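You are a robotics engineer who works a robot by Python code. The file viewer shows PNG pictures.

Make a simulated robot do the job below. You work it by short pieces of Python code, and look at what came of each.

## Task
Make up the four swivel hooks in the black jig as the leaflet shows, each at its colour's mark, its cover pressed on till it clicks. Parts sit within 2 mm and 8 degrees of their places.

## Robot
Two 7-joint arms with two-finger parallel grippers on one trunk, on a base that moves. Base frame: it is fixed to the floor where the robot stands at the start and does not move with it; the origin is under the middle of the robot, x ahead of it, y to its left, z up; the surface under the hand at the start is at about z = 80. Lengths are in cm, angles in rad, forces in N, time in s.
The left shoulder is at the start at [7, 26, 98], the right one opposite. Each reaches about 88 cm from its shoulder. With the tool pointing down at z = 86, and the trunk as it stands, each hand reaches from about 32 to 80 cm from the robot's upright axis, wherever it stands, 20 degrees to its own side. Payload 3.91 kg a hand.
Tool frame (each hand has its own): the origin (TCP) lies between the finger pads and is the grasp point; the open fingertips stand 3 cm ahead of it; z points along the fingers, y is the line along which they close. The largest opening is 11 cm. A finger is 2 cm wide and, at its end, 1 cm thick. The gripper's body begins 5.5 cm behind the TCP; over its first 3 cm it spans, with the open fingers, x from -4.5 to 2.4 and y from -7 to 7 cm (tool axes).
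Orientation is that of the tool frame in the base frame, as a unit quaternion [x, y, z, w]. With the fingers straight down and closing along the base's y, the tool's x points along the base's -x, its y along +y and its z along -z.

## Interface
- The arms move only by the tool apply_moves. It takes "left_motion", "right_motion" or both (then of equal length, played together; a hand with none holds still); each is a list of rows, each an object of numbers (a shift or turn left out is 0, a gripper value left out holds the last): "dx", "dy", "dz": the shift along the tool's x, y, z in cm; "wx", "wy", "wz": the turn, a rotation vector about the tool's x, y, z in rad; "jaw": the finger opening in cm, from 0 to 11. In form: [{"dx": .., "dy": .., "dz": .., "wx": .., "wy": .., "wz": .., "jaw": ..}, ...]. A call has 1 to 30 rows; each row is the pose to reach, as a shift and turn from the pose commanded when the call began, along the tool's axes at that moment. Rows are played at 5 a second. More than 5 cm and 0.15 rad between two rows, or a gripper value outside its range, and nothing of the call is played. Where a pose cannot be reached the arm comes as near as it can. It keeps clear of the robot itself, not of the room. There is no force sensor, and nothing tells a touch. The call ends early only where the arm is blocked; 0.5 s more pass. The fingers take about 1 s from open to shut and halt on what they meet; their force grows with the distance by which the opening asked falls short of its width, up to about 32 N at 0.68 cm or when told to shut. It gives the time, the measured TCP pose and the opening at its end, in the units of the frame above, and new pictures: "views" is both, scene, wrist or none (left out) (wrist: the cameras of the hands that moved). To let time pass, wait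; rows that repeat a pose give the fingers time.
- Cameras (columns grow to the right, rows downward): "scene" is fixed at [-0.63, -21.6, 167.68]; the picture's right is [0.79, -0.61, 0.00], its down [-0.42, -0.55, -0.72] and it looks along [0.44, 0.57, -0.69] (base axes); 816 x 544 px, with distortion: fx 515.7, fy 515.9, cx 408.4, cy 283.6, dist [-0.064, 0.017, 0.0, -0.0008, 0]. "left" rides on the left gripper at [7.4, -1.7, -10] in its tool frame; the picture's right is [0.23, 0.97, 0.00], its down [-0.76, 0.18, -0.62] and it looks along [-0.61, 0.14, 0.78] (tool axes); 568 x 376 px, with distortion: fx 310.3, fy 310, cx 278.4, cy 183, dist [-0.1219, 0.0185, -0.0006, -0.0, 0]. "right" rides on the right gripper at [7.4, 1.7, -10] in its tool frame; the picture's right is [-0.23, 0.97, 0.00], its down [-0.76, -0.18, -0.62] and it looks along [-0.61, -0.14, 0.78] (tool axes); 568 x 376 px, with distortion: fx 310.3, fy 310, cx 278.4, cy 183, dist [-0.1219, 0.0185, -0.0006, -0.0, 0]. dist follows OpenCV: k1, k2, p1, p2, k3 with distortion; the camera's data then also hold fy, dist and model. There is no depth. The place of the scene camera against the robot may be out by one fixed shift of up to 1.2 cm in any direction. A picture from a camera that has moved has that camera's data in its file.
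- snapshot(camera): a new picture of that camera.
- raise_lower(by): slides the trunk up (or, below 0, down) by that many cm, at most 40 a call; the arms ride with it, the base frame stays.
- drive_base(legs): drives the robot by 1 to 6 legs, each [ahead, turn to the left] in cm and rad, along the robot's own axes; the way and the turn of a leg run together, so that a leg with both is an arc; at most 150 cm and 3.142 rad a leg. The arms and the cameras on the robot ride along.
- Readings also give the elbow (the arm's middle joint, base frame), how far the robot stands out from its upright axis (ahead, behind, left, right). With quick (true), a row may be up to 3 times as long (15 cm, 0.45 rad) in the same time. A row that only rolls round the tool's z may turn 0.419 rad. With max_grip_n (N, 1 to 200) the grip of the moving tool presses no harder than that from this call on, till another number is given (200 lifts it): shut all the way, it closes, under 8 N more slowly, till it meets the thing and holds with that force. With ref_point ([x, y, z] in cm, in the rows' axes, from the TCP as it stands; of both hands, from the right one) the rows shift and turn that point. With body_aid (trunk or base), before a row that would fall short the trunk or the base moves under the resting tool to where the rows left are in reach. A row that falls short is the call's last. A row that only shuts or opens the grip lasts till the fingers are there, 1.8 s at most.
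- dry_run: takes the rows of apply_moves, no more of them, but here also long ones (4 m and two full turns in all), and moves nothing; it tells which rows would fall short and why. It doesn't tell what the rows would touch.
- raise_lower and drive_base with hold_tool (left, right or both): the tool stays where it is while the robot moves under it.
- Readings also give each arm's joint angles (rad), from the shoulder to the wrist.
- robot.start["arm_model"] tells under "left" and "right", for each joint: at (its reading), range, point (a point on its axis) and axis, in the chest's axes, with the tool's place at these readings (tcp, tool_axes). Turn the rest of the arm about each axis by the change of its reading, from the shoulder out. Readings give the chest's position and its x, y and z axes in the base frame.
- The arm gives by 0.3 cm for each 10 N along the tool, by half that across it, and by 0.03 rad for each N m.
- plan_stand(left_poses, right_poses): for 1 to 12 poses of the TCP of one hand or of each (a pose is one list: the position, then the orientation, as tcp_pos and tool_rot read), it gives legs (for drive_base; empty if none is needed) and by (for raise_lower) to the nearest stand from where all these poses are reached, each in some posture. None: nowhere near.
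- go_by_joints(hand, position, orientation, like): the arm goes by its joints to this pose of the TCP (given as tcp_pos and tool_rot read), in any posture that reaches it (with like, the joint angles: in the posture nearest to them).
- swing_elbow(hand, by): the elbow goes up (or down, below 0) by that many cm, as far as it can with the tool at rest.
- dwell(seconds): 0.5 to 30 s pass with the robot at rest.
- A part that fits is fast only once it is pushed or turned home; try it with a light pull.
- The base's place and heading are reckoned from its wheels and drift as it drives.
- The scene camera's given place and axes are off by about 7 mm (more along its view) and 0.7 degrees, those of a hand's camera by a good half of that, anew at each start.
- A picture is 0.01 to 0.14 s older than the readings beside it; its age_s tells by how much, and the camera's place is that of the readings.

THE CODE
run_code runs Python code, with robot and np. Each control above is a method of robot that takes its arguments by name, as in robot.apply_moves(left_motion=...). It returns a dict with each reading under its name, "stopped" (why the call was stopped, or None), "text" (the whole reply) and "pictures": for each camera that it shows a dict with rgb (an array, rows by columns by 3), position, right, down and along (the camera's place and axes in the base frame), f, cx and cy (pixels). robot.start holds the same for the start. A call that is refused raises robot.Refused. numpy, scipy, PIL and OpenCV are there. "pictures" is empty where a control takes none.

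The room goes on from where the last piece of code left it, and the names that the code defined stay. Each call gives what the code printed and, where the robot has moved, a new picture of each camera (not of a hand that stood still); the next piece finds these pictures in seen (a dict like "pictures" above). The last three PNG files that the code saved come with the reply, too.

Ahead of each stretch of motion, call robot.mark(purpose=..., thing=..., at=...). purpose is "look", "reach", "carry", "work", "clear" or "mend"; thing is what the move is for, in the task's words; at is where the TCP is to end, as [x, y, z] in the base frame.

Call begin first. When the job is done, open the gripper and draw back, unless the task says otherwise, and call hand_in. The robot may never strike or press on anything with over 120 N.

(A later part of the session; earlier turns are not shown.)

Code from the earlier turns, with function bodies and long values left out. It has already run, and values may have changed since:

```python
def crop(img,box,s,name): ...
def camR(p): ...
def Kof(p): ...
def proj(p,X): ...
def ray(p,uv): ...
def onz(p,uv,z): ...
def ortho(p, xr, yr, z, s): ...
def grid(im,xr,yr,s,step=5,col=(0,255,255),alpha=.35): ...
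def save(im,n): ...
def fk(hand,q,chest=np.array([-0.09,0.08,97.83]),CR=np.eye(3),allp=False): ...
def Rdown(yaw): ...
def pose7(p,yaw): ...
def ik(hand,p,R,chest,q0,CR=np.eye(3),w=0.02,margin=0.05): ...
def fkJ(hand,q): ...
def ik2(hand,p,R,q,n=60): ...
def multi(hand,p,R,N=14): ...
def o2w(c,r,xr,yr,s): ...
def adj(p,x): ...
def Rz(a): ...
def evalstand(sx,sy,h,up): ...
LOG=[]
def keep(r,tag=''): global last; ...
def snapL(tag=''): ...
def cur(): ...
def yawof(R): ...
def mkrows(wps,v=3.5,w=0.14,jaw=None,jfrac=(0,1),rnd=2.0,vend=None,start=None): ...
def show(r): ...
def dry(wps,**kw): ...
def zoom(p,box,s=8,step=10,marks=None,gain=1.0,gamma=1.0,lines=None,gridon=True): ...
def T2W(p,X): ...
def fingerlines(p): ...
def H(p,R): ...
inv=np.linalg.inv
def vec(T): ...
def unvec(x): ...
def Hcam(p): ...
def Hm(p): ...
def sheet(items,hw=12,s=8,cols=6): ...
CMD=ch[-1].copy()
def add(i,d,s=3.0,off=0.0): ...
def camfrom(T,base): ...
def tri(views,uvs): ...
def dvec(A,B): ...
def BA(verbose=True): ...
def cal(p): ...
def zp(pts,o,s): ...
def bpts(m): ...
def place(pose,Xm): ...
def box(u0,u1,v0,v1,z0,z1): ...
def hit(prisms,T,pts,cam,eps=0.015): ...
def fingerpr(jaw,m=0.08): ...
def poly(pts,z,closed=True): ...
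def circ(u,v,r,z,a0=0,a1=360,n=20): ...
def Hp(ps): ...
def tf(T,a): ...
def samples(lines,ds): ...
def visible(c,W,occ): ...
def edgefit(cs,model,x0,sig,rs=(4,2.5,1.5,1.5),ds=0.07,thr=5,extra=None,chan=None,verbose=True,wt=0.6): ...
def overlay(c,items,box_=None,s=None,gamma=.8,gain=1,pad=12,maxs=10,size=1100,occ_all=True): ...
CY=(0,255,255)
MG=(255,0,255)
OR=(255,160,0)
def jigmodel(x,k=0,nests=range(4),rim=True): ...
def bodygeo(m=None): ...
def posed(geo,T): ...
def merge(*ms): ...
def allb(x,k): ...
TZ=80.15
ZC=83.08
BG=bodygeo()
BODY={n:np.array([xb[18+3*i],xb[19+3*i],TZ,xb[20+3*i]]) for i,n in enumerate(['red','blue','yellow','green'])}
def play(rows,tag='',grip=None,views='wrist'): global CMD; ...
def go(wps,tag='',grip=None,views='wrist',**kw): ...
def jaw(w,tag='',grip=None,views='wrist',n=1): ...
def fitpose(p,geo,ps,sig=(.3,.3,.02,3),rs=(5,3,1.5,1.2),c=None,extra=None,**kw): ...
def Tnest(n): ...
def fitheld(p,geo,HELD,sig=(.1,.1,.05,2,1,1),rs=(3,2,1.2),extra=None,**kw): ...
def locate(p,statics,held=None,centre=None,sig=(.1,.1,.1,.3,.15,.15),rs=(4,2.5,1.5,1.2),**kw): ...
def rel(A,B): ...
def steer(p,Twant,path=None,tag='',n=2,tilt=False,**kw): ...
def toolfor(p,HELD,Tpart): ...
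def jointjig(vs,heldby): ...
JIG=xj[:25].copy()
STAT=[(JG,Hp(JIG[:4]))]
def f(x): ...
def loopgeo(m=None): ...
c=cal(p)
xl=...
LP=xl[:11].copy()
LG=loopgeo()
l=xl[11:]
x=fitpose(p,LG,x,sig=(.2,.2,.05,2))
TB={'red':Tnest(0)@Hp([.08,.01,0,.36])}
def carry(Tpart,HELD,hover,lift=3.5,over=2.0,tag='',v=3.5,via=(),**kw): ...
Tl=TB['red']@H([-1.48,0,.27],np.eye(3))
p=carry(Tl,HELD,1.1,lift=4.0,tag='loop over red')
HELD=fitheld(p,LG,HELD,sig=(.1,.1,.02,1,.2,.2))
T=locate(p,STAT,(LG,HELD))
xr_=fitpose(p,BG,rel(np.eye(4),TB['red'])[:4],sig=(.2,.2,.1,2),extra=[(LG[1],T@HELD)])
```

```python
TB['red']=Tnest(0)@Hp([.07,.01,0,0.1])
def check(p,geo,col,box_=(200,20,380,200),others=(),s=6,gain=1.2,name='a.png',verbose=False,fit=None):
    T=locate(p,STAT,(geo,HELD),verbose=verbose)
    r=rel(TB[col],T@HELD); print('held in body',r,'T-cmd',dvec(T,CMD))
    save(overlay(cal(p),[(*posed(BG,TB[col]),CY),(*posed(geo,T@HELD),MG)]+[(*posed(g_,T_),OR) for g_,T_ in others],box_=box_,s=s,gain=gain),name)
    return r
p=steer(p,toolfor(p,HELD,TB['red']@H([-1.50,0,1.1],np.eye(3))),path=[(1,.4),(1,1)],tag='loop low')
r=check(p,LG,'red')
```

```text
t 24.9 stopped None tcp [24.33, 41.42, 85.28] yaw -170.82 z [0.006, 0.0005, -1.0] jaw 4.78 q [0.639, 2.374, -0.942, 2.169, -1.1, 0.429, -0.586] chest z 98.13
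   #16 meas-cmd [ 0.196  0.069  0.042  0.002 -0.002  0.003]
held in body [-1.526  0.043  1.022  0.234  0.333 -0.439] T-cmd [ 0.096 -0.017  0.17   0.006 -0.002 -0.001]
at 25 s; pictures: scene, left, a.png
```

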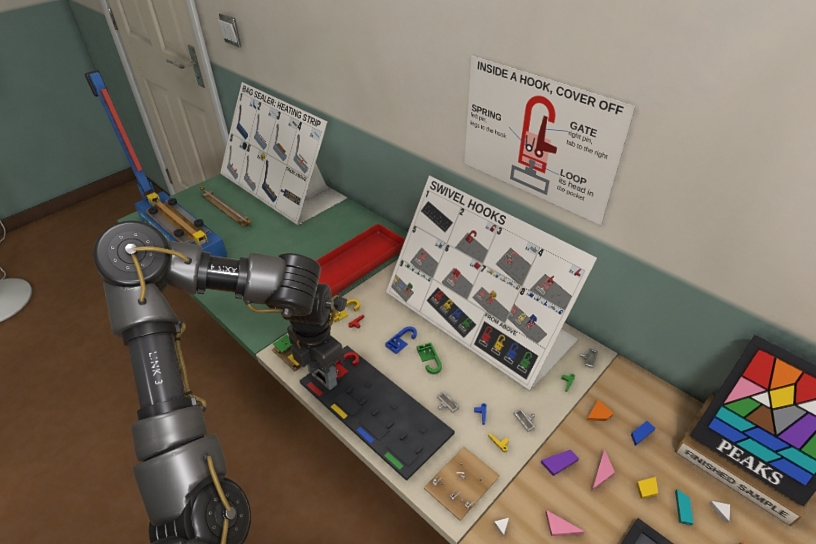

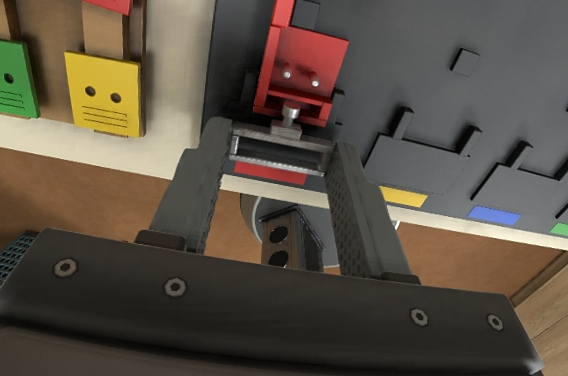

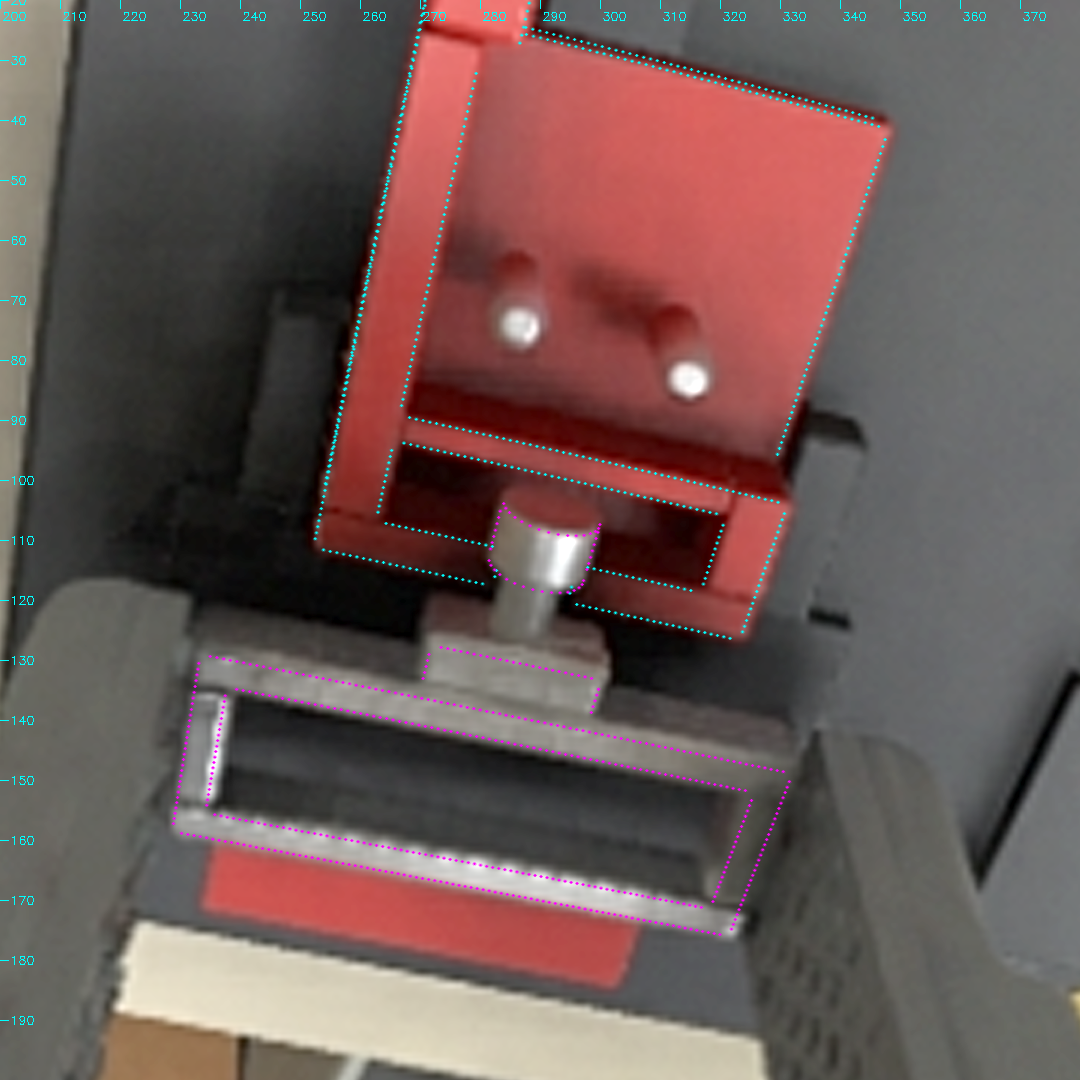

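```python
p=steer(p,toolfor(p,HELD,TB['red']@H([-1.49,0.01,.24],np.eye(3))),path=[(1,.3),(1,.7),(1,1)],tag='loop in')
print(rel(HELD,fitheld(p,LG,HELD,sig=(.1,.1,.05,1,1,2))))
r=check(p,LG,'red')
```

```text
t 25.7 stopped None tcp [24.25, 41.45, 84.57] yaw -171.28 z [0.0083, -0.0034, -1.0] jaw 4.78 q [0.648, 2.361, -0.962, 2.173, -1.091, 0.41, -0.592] chest z 98.14
   #17 meas-cmd [ 0.077  0.132  0.114 -0.002 -0.004 -0.001]
fit [ 0.024 -0.005  0.047  0.335 -0.628  0.482] sd [0.023 0.009 0.032 0.277 0.462 0.391] n [338] rms 0.35
[ 0.024 -0.005  0.047  0.332 -0.628  0.482]
held in body [-1.585  0.063  0.318 -0.192  0.258 -0.561] T-cmd [-0.011  0.028  0.248  0.005 -0.004 -0.004]
at 26 s; pictures: scene, left, a.png
```

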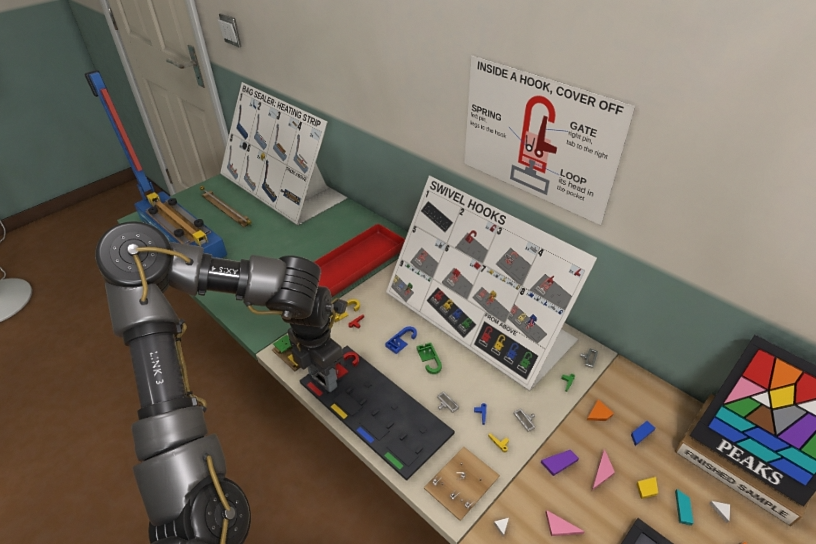

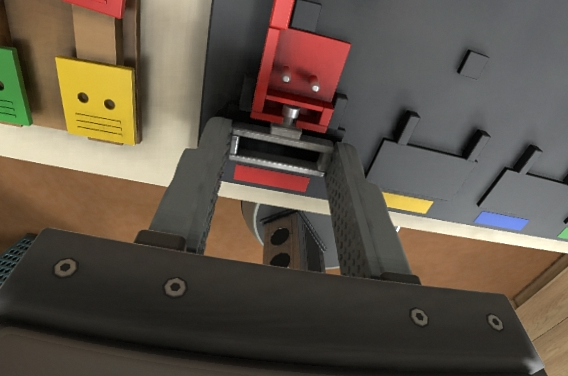

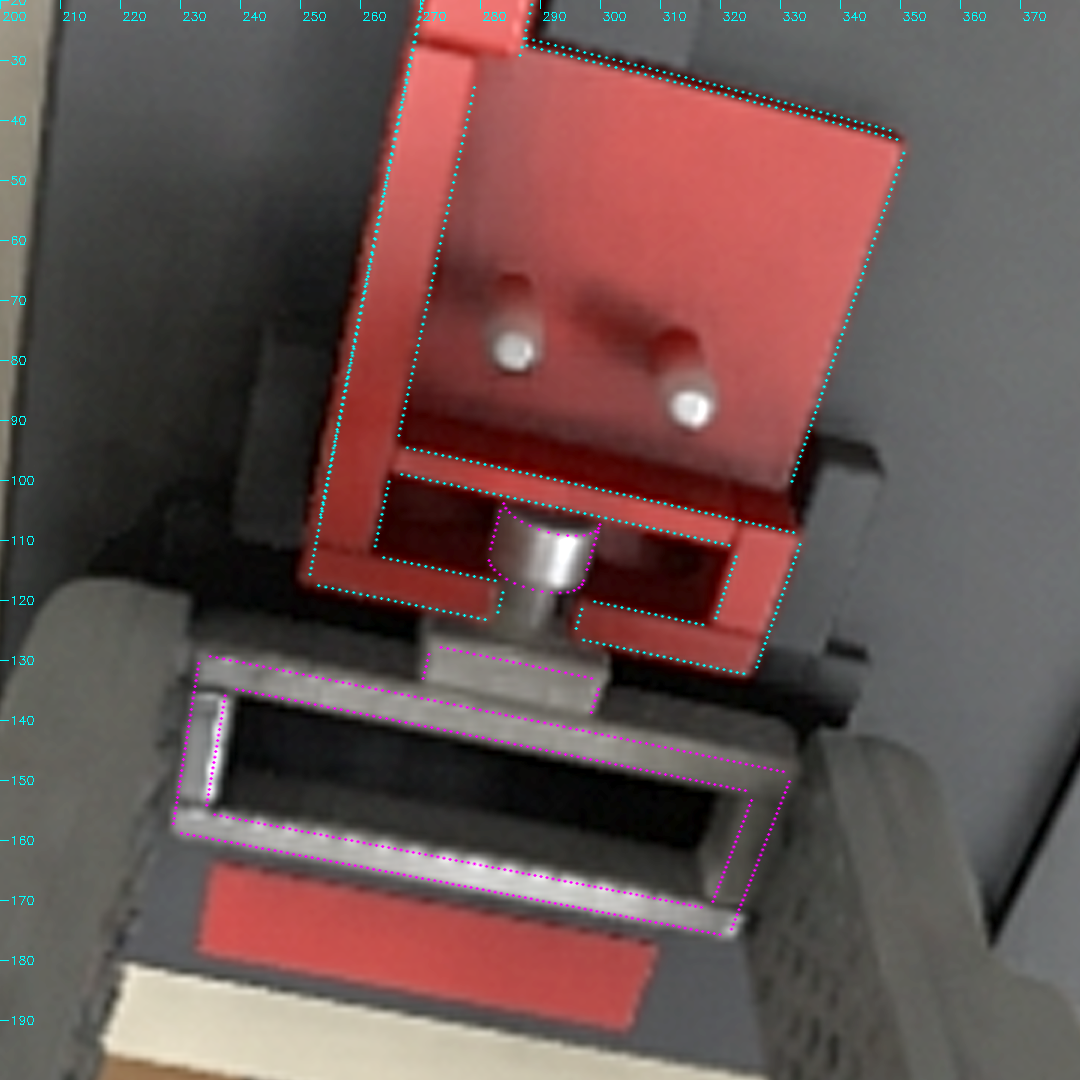

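```python
c4=cal(LOG[4])
pts=zp(dict(hole=(850,833),tipL=(800,389),tipR=(857,390),armL1=(788,640),armL0=(797,795),armR1=(885,695),armR0=(890,790),tabF0=(890,695),tabF1=(1062,718),tabN1=(1060,792),tabN0=(905,800),ringL=(790,830),ringR=(912,835),holeL=(824,832),holeR=(877,836)),(55,10),7)
Wp=onz(c4,list(pts.values()),TZ+.7); o=Wp[0]; tip=(Wp[1]+Wp[2])/2; ang=np.degrees(np.arctan2(*(tip-o)[[1,0]])); print(o,ang)
for k,w in zip(pts,tf(inv(Hp([*o,ang])),Wp)): print(k,w[:2],end='; ')
print(onz(c4,np.array([(828,358),(872,362),(1074,686)])/7+[55,10],TZ),Wp[[1,2,8]])
save(zoom(LOG[5],(135,50,215,165),9),'a.png')
```

```text
[37.526 51.949 80.85 ] 7.904717791579059
hole [0. 0.]; tipL [3.958 0.227]; tipR [ 4.003 -0.227]; armL1 [1.792 0.442]; armL0 [0.319 0.455]; armR1 [ 1.389 -0.367]; armR0 [ 0.48  -0.377]; tabF0 [ 1.395 -0.41 ]; tabF1 [ 1.377 -1.882]; tabN1 [ 0.666 -1.871]; tabN0 [ 0.399 -0.506]; ringL [-0.043  0.541]; ringR [ 0.056 -0.557]; holeL [-0.022  0.234]; holeR [ 0.003 -0.242]; [[41.45  52.704 80.15 ]
 [41.509 52.348 80.15 ]
 [39.11  50.303 80.15 ]] [[41.415 52.718 80.85 ]
 [41.522 52.274 80.85 ]
 [39.149 50.274 80.85 ]]
at 26 s; pictures: a.png
```

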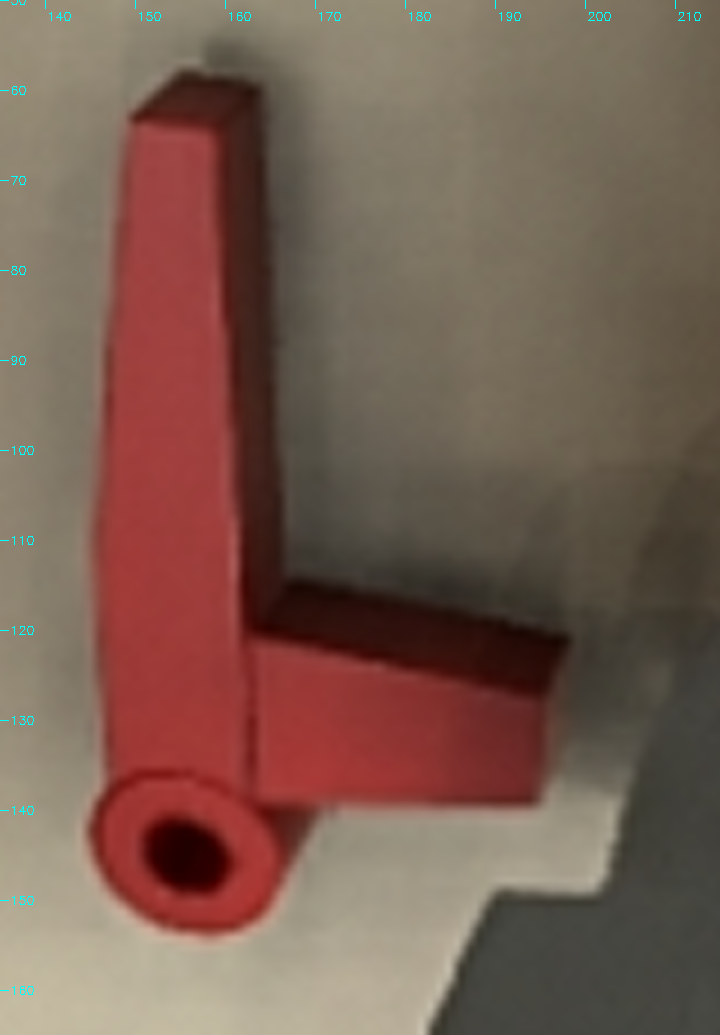

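```python
GN='h hr R r at aw au aL wl wr tf tv tn1 tn0'.split()
GP=np.array([.68,.73,.55,.24,.23,.44,1.7,3.98,.45,.38,1.39,1.88,.67,.40])
def gategeo(m=None):
    h,hr,R,r,at,aw,au,aL,wl,wr,tf_,tv,tn1,tn0=GP if m is None else m
    out=[(.33,wl),(au,aw),(aL,at),(aL,-at),(tf_,-wr),(tf_,-tv),(tn1,-tv),(tn0,-.5)]
    Ls=[poly(out,h,False),poly(out,0,False),circ(0,0,R,hr,0,360,24),circ(0,0,r,hr,0,360,16),circ(0,0,R,0,50,300,18)]
    pr=[(np.array([(0,wl),(au,aw),(aL,at),(aL,-at),(tf_,-wr),(0,-wr)]),0,h),(np.array([(tf_,-.3),(tf_,-tv),(tn1,-tv),(tn0-.04,-.3)]),0,h),(circ(0,0,R,0,0,337.5,15)[:,:2],0,hr)]
    return Ls,pr
for i in(5,6): locate(LOG[i],STAT+[(BG,Hp(BODY[n])) for n in('yellow','blue')],verbose=False)
xg=edgefit([cal(LOG[4]),cal(LOG[5])],lambda x,k:posed(gategeo(x[:14]),Hp(x[14:])),np.r_[GP,37.526,51.949,TZ,7.9],[.05]*14+[.1,.1,.02,.5],rs=(2.5,1.5,1.2),ds=.05)
GP=xg[:14].copy(); GG=gategeo(); GATE={'red':xg[14:]}
save(overlay(cal(LOG[5]),[(*posed(GG,Hp(xg[14:])),CY)]),'b.png')
robot.mark(purpose='clear',thing='loop',at=(cur()[0]+[0,0,3]).tolist())
p=jaw(5.6,'loop released'); r=check(p,LG,'red')
gp=GATE['red']; g=place(gp,[.93,-1.98,0])[0]; g[2]=ZC+.36
robot.mark(purpose='reach',thing='red gate',at=g.tolist())
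p0_,R0_=cur()
p=go([(p0_+[0,0,3.5],R0_),(g+[0,0,4.5],Rdown(gp[3]-90)),(g+[0,0,1.5],Rdown(gp[3]-90))],'above red gate',jaw=2.0,jfrac=(.3,1))
x=fitpose(p,GG,gp,sig=(.3,.3,.08,3))
save(overlay(cal(p),[(*posed(GG,Hp(x)),CY)],pad=40),'c.png')
```

```text
fit [ 0.723  0.707  0.53   0.242  0.212  0.431  1.708  3.993  0.411  0.35   1.374  1.907  0.676  0.418 37.521 51.964 80.151  8.26 ] sd [0.01  0.025 0.004 0.008 0.004 0.009 0.046 0.017 0.013 0.008 0.018 0.013 0.029 0.022 0.02  0.008 0.019 0.131] n [321, 332] rms 0.20
t 26.5 stopped None tcp [24.25, 41.39, 84.49] yaw -171.28 z [0.0083, -0.0034, -1.0] jaw 5.56 q [0.648, 2.36, -0.965, 2.173, -1.091, 0.407, -0.592] chest z 98.13
   #18 meas-cmd [ 0.077  0.072  0.034 -0.002 -0.004 -0.001]
held in body [-1.57   0.069  0.185 -0.197  0.215 -0.528] T-cmd [ 0.003  0.039  0.115  0.004 -0.004 -0.004]
t 30.0 stopped None tcp [38.73, 50.22, 84.81] yaw -81.65 z [-0.003, 0.0026, -1.0] jaw 1.96 q [0.243, 2.115, -0.799, 1.365, -1.178, 0.62, 0.49] chest z 97.91
   #19 meas-cmd [ 0.09   0.137 -0.054  0.001 -0.001  0.   ]
fit [37.503 51.896 80.082  8.502] sd [0.009 0.019 0.046 0.142] n [231] rms 0.22
at 30 s; pictures: scene, left, b.png, a.png, c.png
```

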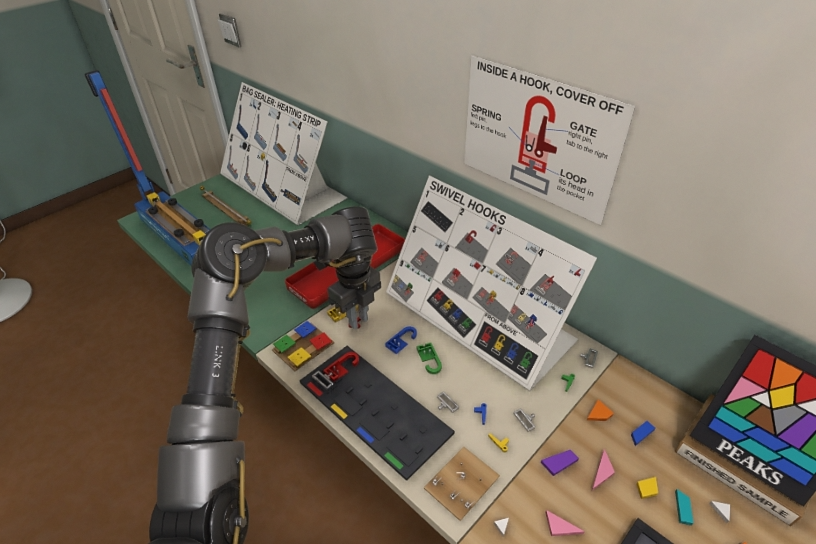

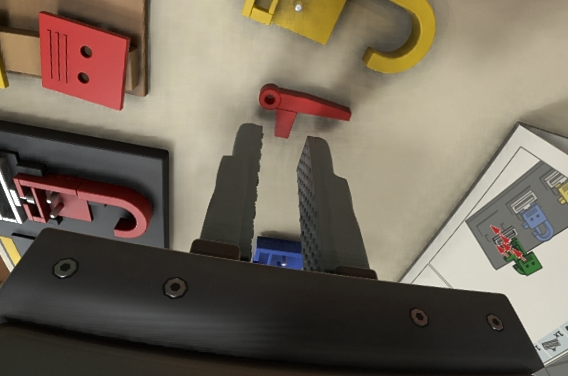

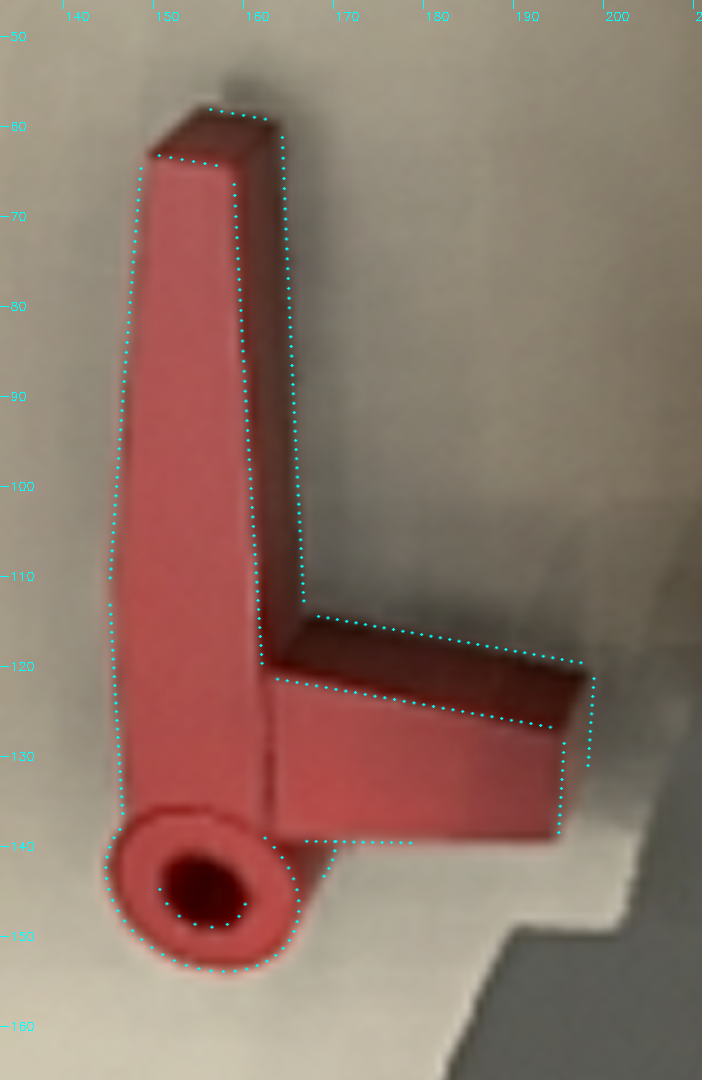

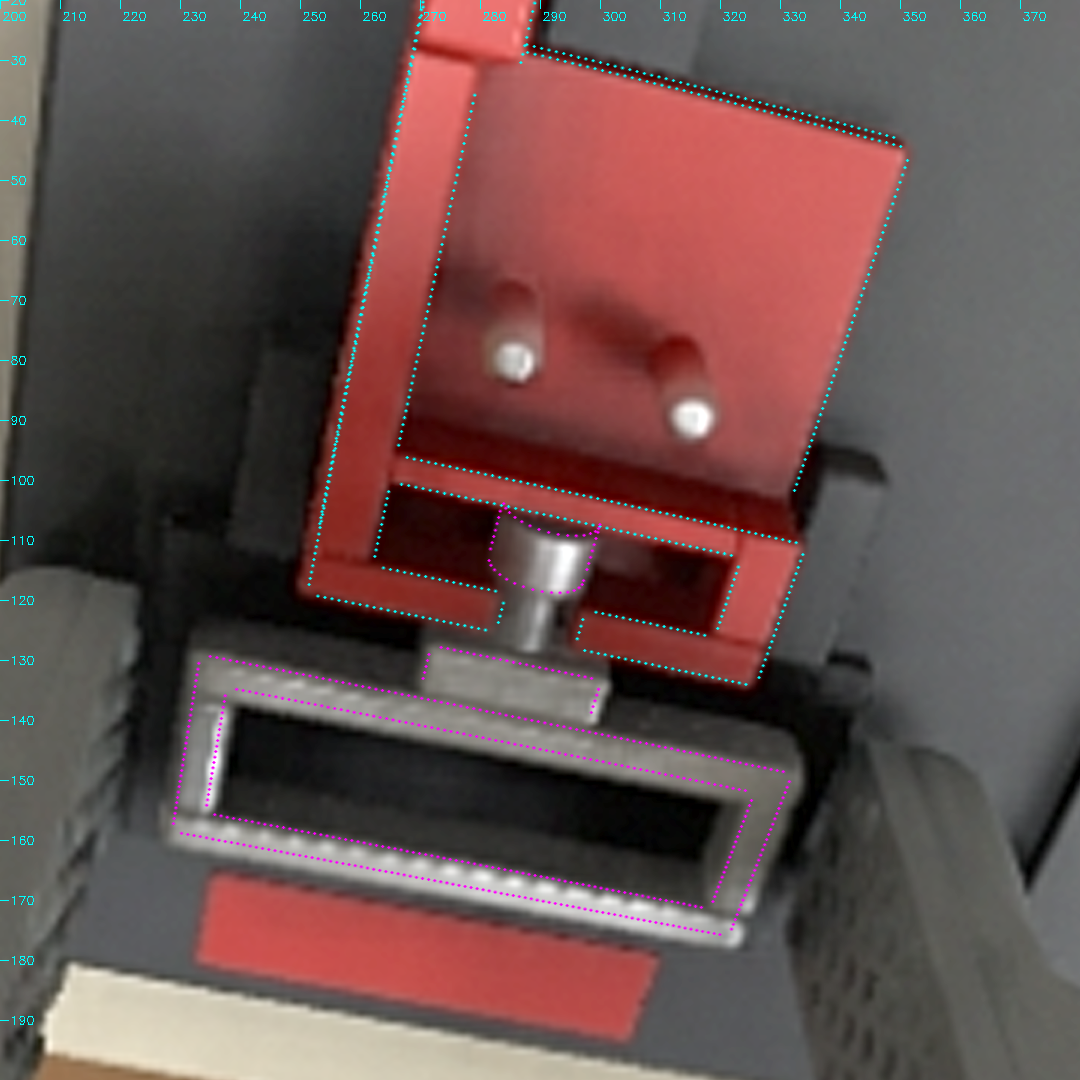

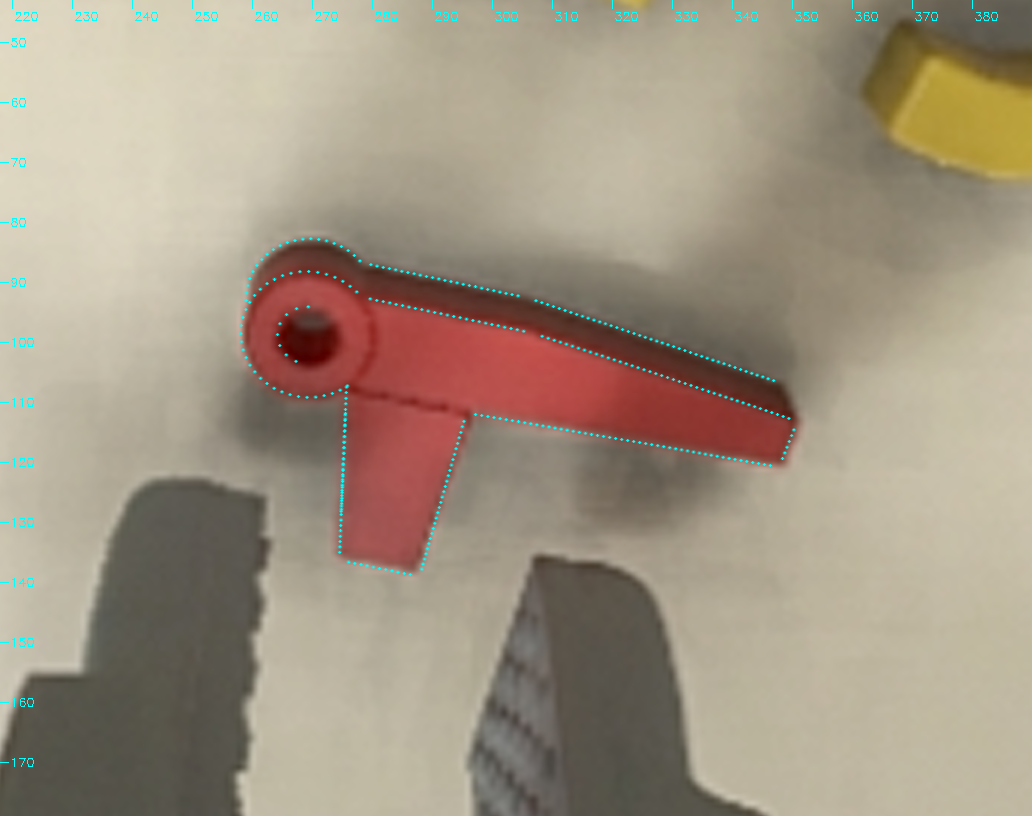

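```python
GP[0]=.705;GP[1]=.725; GG=gategeo()
T=locate(p,STAT+[(BG,Hp(BODY['yellow'])),(BG,TB['red'])])
x=fitpose(p,GG,gp,sig=(.3,.3,.02,3))
g=place(x,[.94,-1.95,0])[0]; g[2]=x[2]+2.93+.31
p=steer(p,H(g,Rdown(x[3]-90)),path=[(.8,.45),(1,.85),(1,1)],tag='at gate')
T=locate(p,STAT+[(BG,Hp(BODY['yellow'])),(BG,TB['red'])]); x=fitpose(p,GG,x,sig=(.2,.2,.02,2)); print('in tool',(inv(T)@Hp(x))[:3,3])
```

```text
fit [-0.035 -0.011  0.031  0.035 -0.027 -0.233] sd [0.006 0.006 0.009 0.022 0.073 0.062] n [843] rms 0.29
fit [37.513 51.942 80.143  8.484] sd [0.006 0.009 0.018 0.134] n [245] rms 0.23
t 31.0 stopped None tcp [38.71, 50.12, 83.52] yaw -81.65 z [-0.003, 0.0026, -1.0] jaw 1.96 q [0.253, 2.103, -0.826, 1.391, -1.14, 0.599, 0.52] chest z 98.08
   #20 meas-cmd [ 0.101  0.118  0.051  0.001 -0.001 -0.003]
fit [ 0.003  0.038  0.016  0.02  -0.123 -0.172] sd [0.005 0.005 0.008 0.027 0.087 0.077] n [601] rms 0.28
fit [37.507 51.938 80.142  8.462] sd [0.007 0.01  0.018 0.15 ] n [243] rms 0.25
in tool [ 1.992 -0.9    3.378]
at 31 s; pictures: scene, left
```

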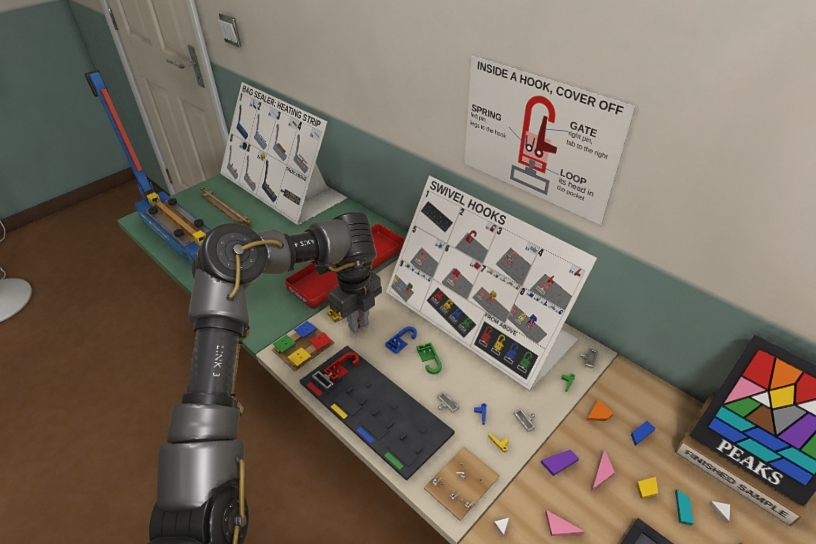

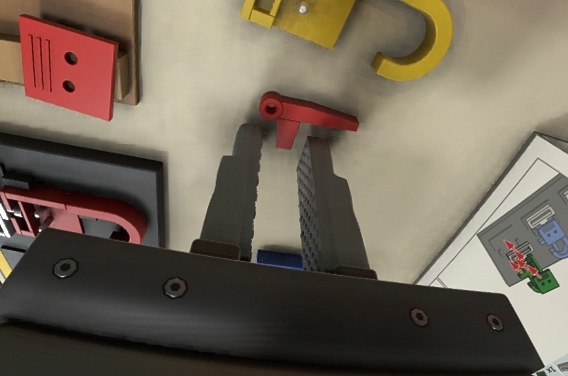

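```python
p=play([dict(dz=.08),dict(dz=.08,jaw=0.0)],'grip gate',grip=12)
T=locate(p,STAT+[(BG,Hp(BODY['yellow'])),(BG,TB['red'])]); x=fitpose(p,GG,x,sig=(.2,.2,.02,5)); HELD=inv(T)@Hp(x); print('in tool',HELD[:3,3])
save(overlay(cal(p),[(*posed(GG,Hp(x)),CY)],pad=30),'a.png')
```

```text
t 32.3 stopped None tcp [38.69, 49.93, 83.32] yaw -81.65 z [-0.003, 0.0026, -1.0] jaw 0.8 q [0.257, 2.101, -0.829, 1.396, -1.14, 0.595, 0.524] chest z 98.08
   #21 meas-cmd [ 0.081 -0.072 -0.069  0.001 -0.001 -0.003]
fit [ 0.036 -0.08  -0.018  0.045 -0.1   -0.23 ] sd [0.005 0.005 0.008 0.028 0.087 0.079] n [604] rms 0.30
fit [37.449 51.807 80.145  7.605] sd [0.007 0.01  0.019 0.15 ] n [202] rms 0.24
in tool [ 1.935 -0.912  3.21 ]
at 32 s; pictures: scene, left, a.png
```

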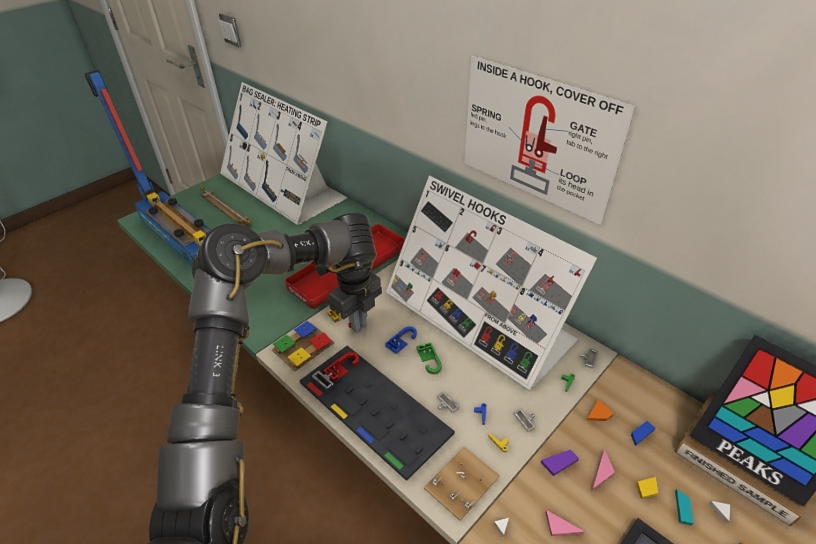

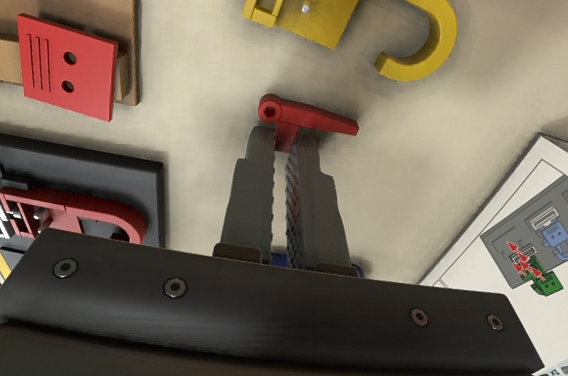

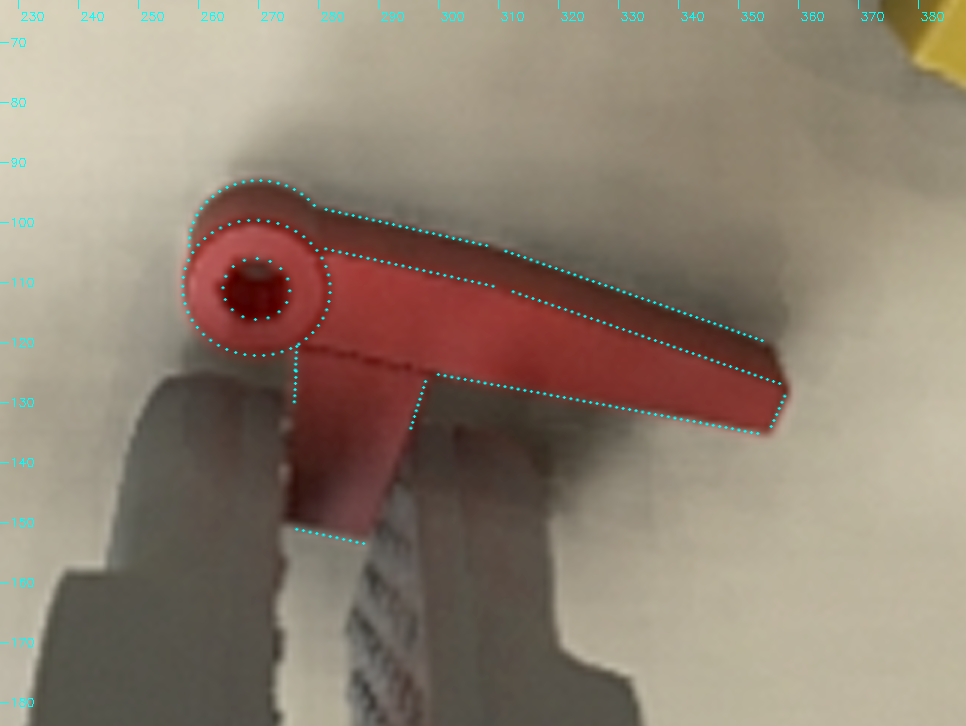

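```python
PINR=np.array([1.97,-.62]);PINL=np.array([2.08,.62])
Tg=TB['red']@Hp([*PINR,.25,0])
robot.mark(purpose='carry',thing='red gate',at=(Tg@inv(HELD))[:3,3].tolist())
p=carry(Tg,HELD,2.7,lift=3.5,over=1.0,tag='gate over red')
H2=fitheld(p,GG,HELD,sig=(.1,.1,.02,2,.5,.5)); print(rel(HELD,H2))
r=check(p,GG,'red',box_=(200,20,400,170),s=6)
xr_=fitpose(p,BG,rel(np.eye(4),TB['red'])[:4],sig=(.2,.2,.02,2),extra=[(GG[1],p['T']@HELD)]); print('body in nest',rel(Tnest(0),Hp(xr_)))
save(zoom(p,(240,40,310,130),12),'b.png')
```

```text
t 34.2 stopped None tcp [28.96, 39.67, 87.25] yaw -80.18 z [-0.0072, 0.0008, -1.0] jaw 0.8 q [0.541, 2.269, -0.742, 2.019, -1.236, 0.49, 0.983] chest z 98.08
   #22 meas-cmd [ 0.076  0.177 -0.122 -0.003 -0.001  0.   ]
fit [ 0.003 -0.002  0.003  0.049  0.603 -0.043] sd [0.008 0.011 0.019 0.253 0.438 0.435] n [197] rms 0.24
[ 0.003 -0.002  0.003  0.049  0.603 -0.043]
held in body [ 1.978 -0.525  3.016  0.152 -0.051  0.097] T-cmd [ 0.053  0.053 -0.019 -0.001  0.     0.   ]
fit [25.627 41.527 81.118  8.705] sd [0.003 0.005 0.011 0.062] n [526] rms 0.21
body in nest [ 0.055  0.022 -0.025 -0.155  0.     0.   ]
at 34 s; pictures: scene, left, a.png, b.png
```

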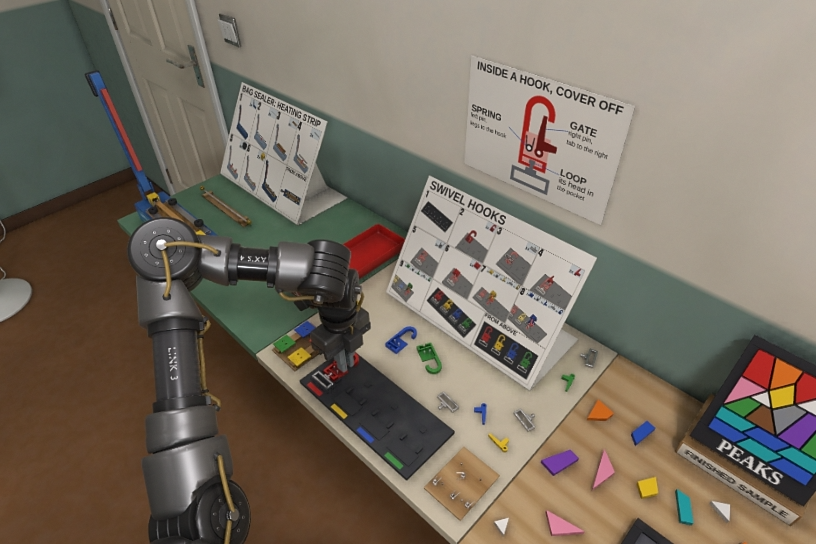

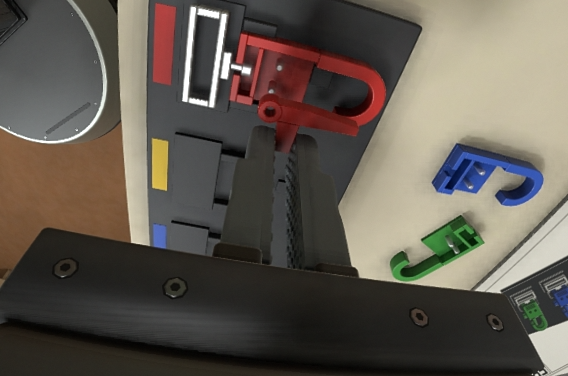

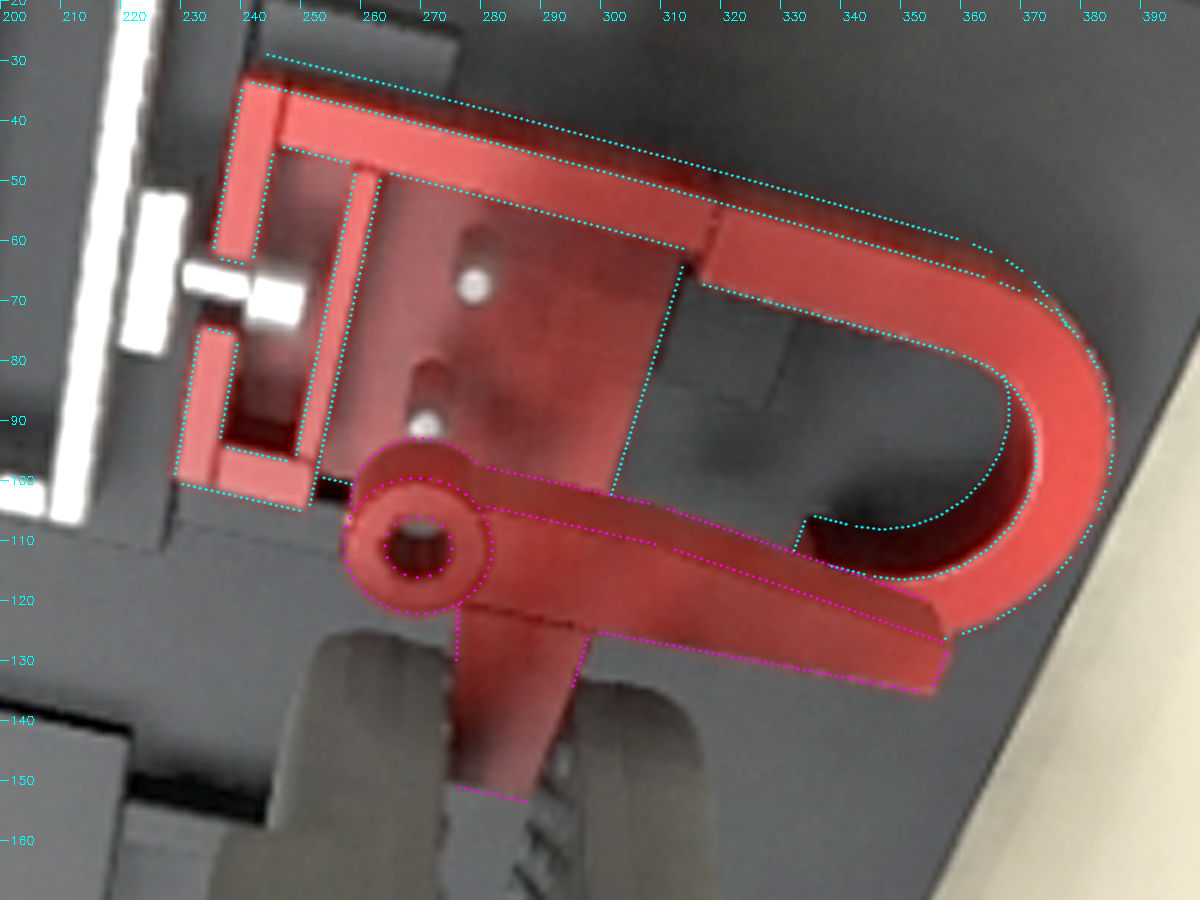

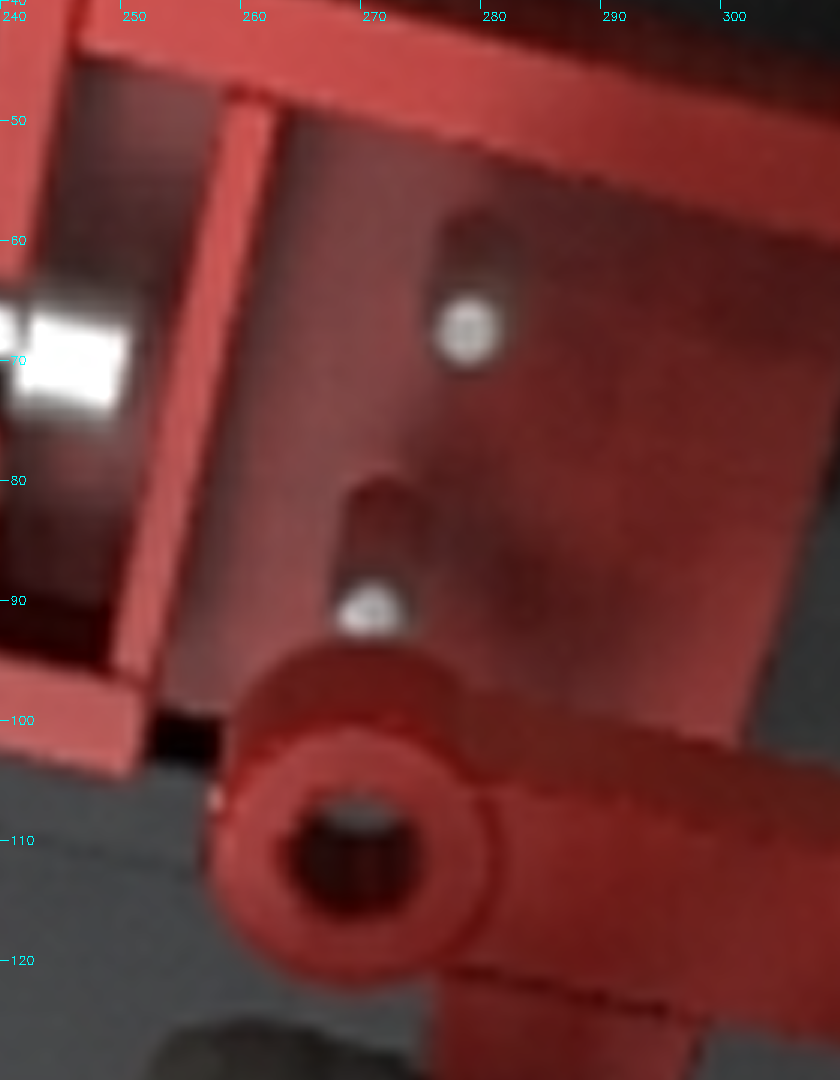

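```python
def blob(p,uv,r=4.5,dark=False,frac=.5):
    im=p['rgb'].astype(float); g=im.min(2) if not dark else -im.max(2); u,v=uv
    for it in range(3):
        Y,Xx=np.mgrid[int(v-r-1):int(v+r+3),int(u-r-1):int(u+r+3)]; m=(Xx-u)**2+(Y-v)**2<=r*r; a=g[Y,Xx]
        lo,hi=np.percentile(a[m],10),a[m].max(); w=np.clip((a-(lo+(hi-lo)*(frac-.2)))/((hi-lo)*.4),0,1)*m
        u,v=(w*Xx).sum()/w.sum(),(w*Y).sum()/w.sum()
    return np.array([u,v])
for nm,pin in(('L',PINL),('R',PINR)):
    cs=[cal(LOG[i]) for i in(15,16,18,22)]; W0=tf(TB['red'],[*pin,1.3])
    uvs=[blob(c,proj(c,W0)[0]) for c in cs]; Wp=tri(cs,uvs)
    print(nm,tf(inv(TB['red']),Wp),[np.round(proj(c,Wp)[0]-u,2) for c,u in zip(cs,uvs)],uvs[-1])
c=cal(p); print('base',tf(inv(TB['red']),onz(c,[(271.8,83.3),(280,61)],JIG[2]+.25)))
c=cal(LOG[18]); print('base',tf(inv(TB['red']),onz(c,[(312.5,80.4),(285.5,71.0)],JIG[2]+.25)))
```

```text
L [[2.066 0.6   1.191]] [array([-0.34, -0.19]), array([-0.57, -0.1 ]), array([0.73, 0.03]), array([-0.21,  0.22])] [278.959  67.513]
R [[ 1.954 -0.654  1.164]] [array([-0.49,  0.03]), array([-0.49,  0.06]), array([ 0.83, -0.35]), array([-0.18,  0.2 ])] [270.66   90.969]
base [[ 1.973 -0.575  0.25 ]
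 [ 2.104  0.657  0.25 ]]
base [[ 1.978 -0.559  0.25 ]
 [ 2.113  0.658  0.25 ]]
at 34 s; pictures: none, as the robot has not moved
```

```python
TB['red']=Tnest(0)@Hp([.06,.02,0,-.1]); PINR=np.array([1.97,-.62]);PINL=np.array([2.085,.625])
p=steer(p,toolfor(p,HELD,TB['red']@Hp([*PINR,1.42,0])),path=[(.7,.4),(1,.8),(1,.96),(1,1)],tag='gate low')
r=check(p,GG,'red',box_=(200,40,400,170),s=6)
```

```text
t 35.5 stopped None tcp [28.95, 39.54, 85.69] yaw -80.34 z [-0.0056, -0.0005, -1.0] jaw 0.8 q [0.553, 2.241, -0.775, 2.033, -1.218, 0.452, 0.997] chest z 98.08
   #23 meas-cmd [ 0.082  0.147 -0.086 -0.004 -0.003  0.003]
held in body [ 1.996 -0.665  1.372  0.197 -0.097  0.126] T-cmd [ 0.092  0.018 -0.066 -0.001  0.001  0.004]
at 35 s; pictures: scene, left, a.png
```

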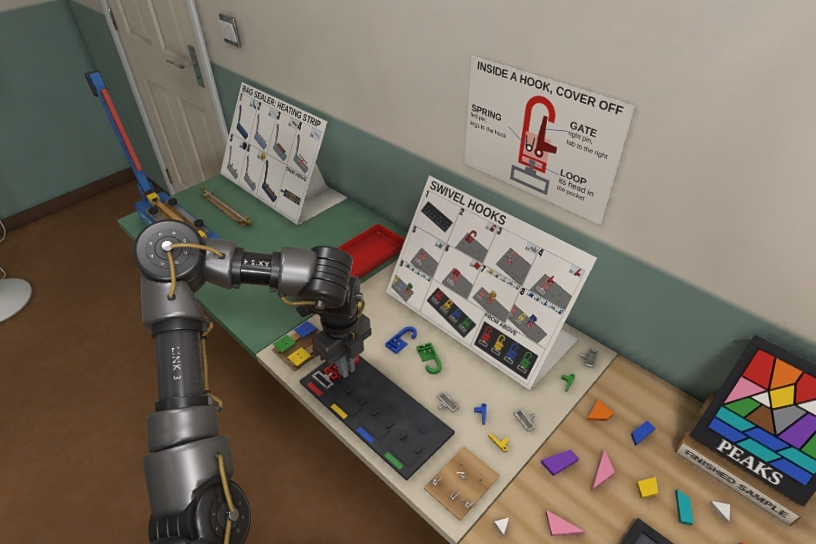

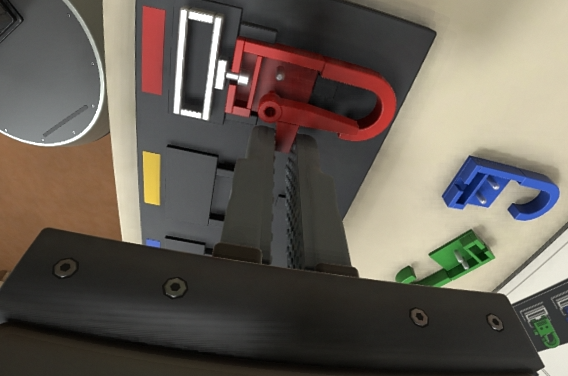

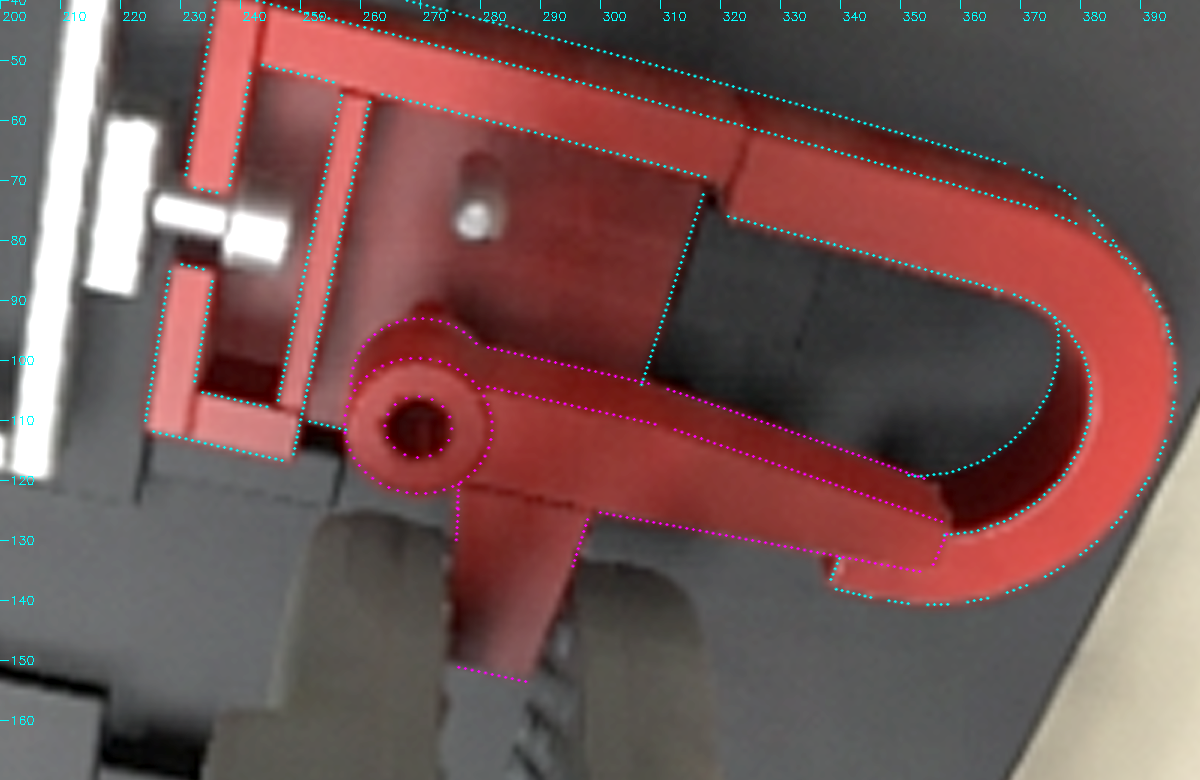

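```python
p=steer(p,toolfor(p,HELD,TB['red']@Hp([*PINR,0.8,0])),path=[(1,.15),(1,.55),(1,1)],tag='gate on')
H2=fitheld(p,GG,HELD,sig=(.1,.1,.1,2,3,3)); print(rel(HELD,H2))
r=check(p,GG,'red',box_=(200,40,400,170),s=6)
```

```text
t 36.3 stopped None tcp [28.88, 39.5, 85.12] yaw -80.76 z [-0.0059, 0.0024, -1.0] jaw 0.8 q [0.56, 2.234, -0.789, 2.04, -1.211, 0.438, 0.995] chest z 98.08
   #24 meas-cmd [ 0.05   0.07  -0.084 -0.001 -0.002 -0.   ]
fit [-0.003  0.027  0.041 -0.238  2.134  0.601] sd [0.011 0.027 0.055 0.444 0.605 0.935] n [199] rms 0.21
[-0.003  0.027  0.041 -0.226  2.134  0.601]
held in body [ 1.951 -0.673  0.845 -0.422 -0.065  0.277] T-cmd [ 0.076 -0.048 -0.024 -0.001  0.004 -0.004]
at 36 s; pictures: scene, left, a.png
```

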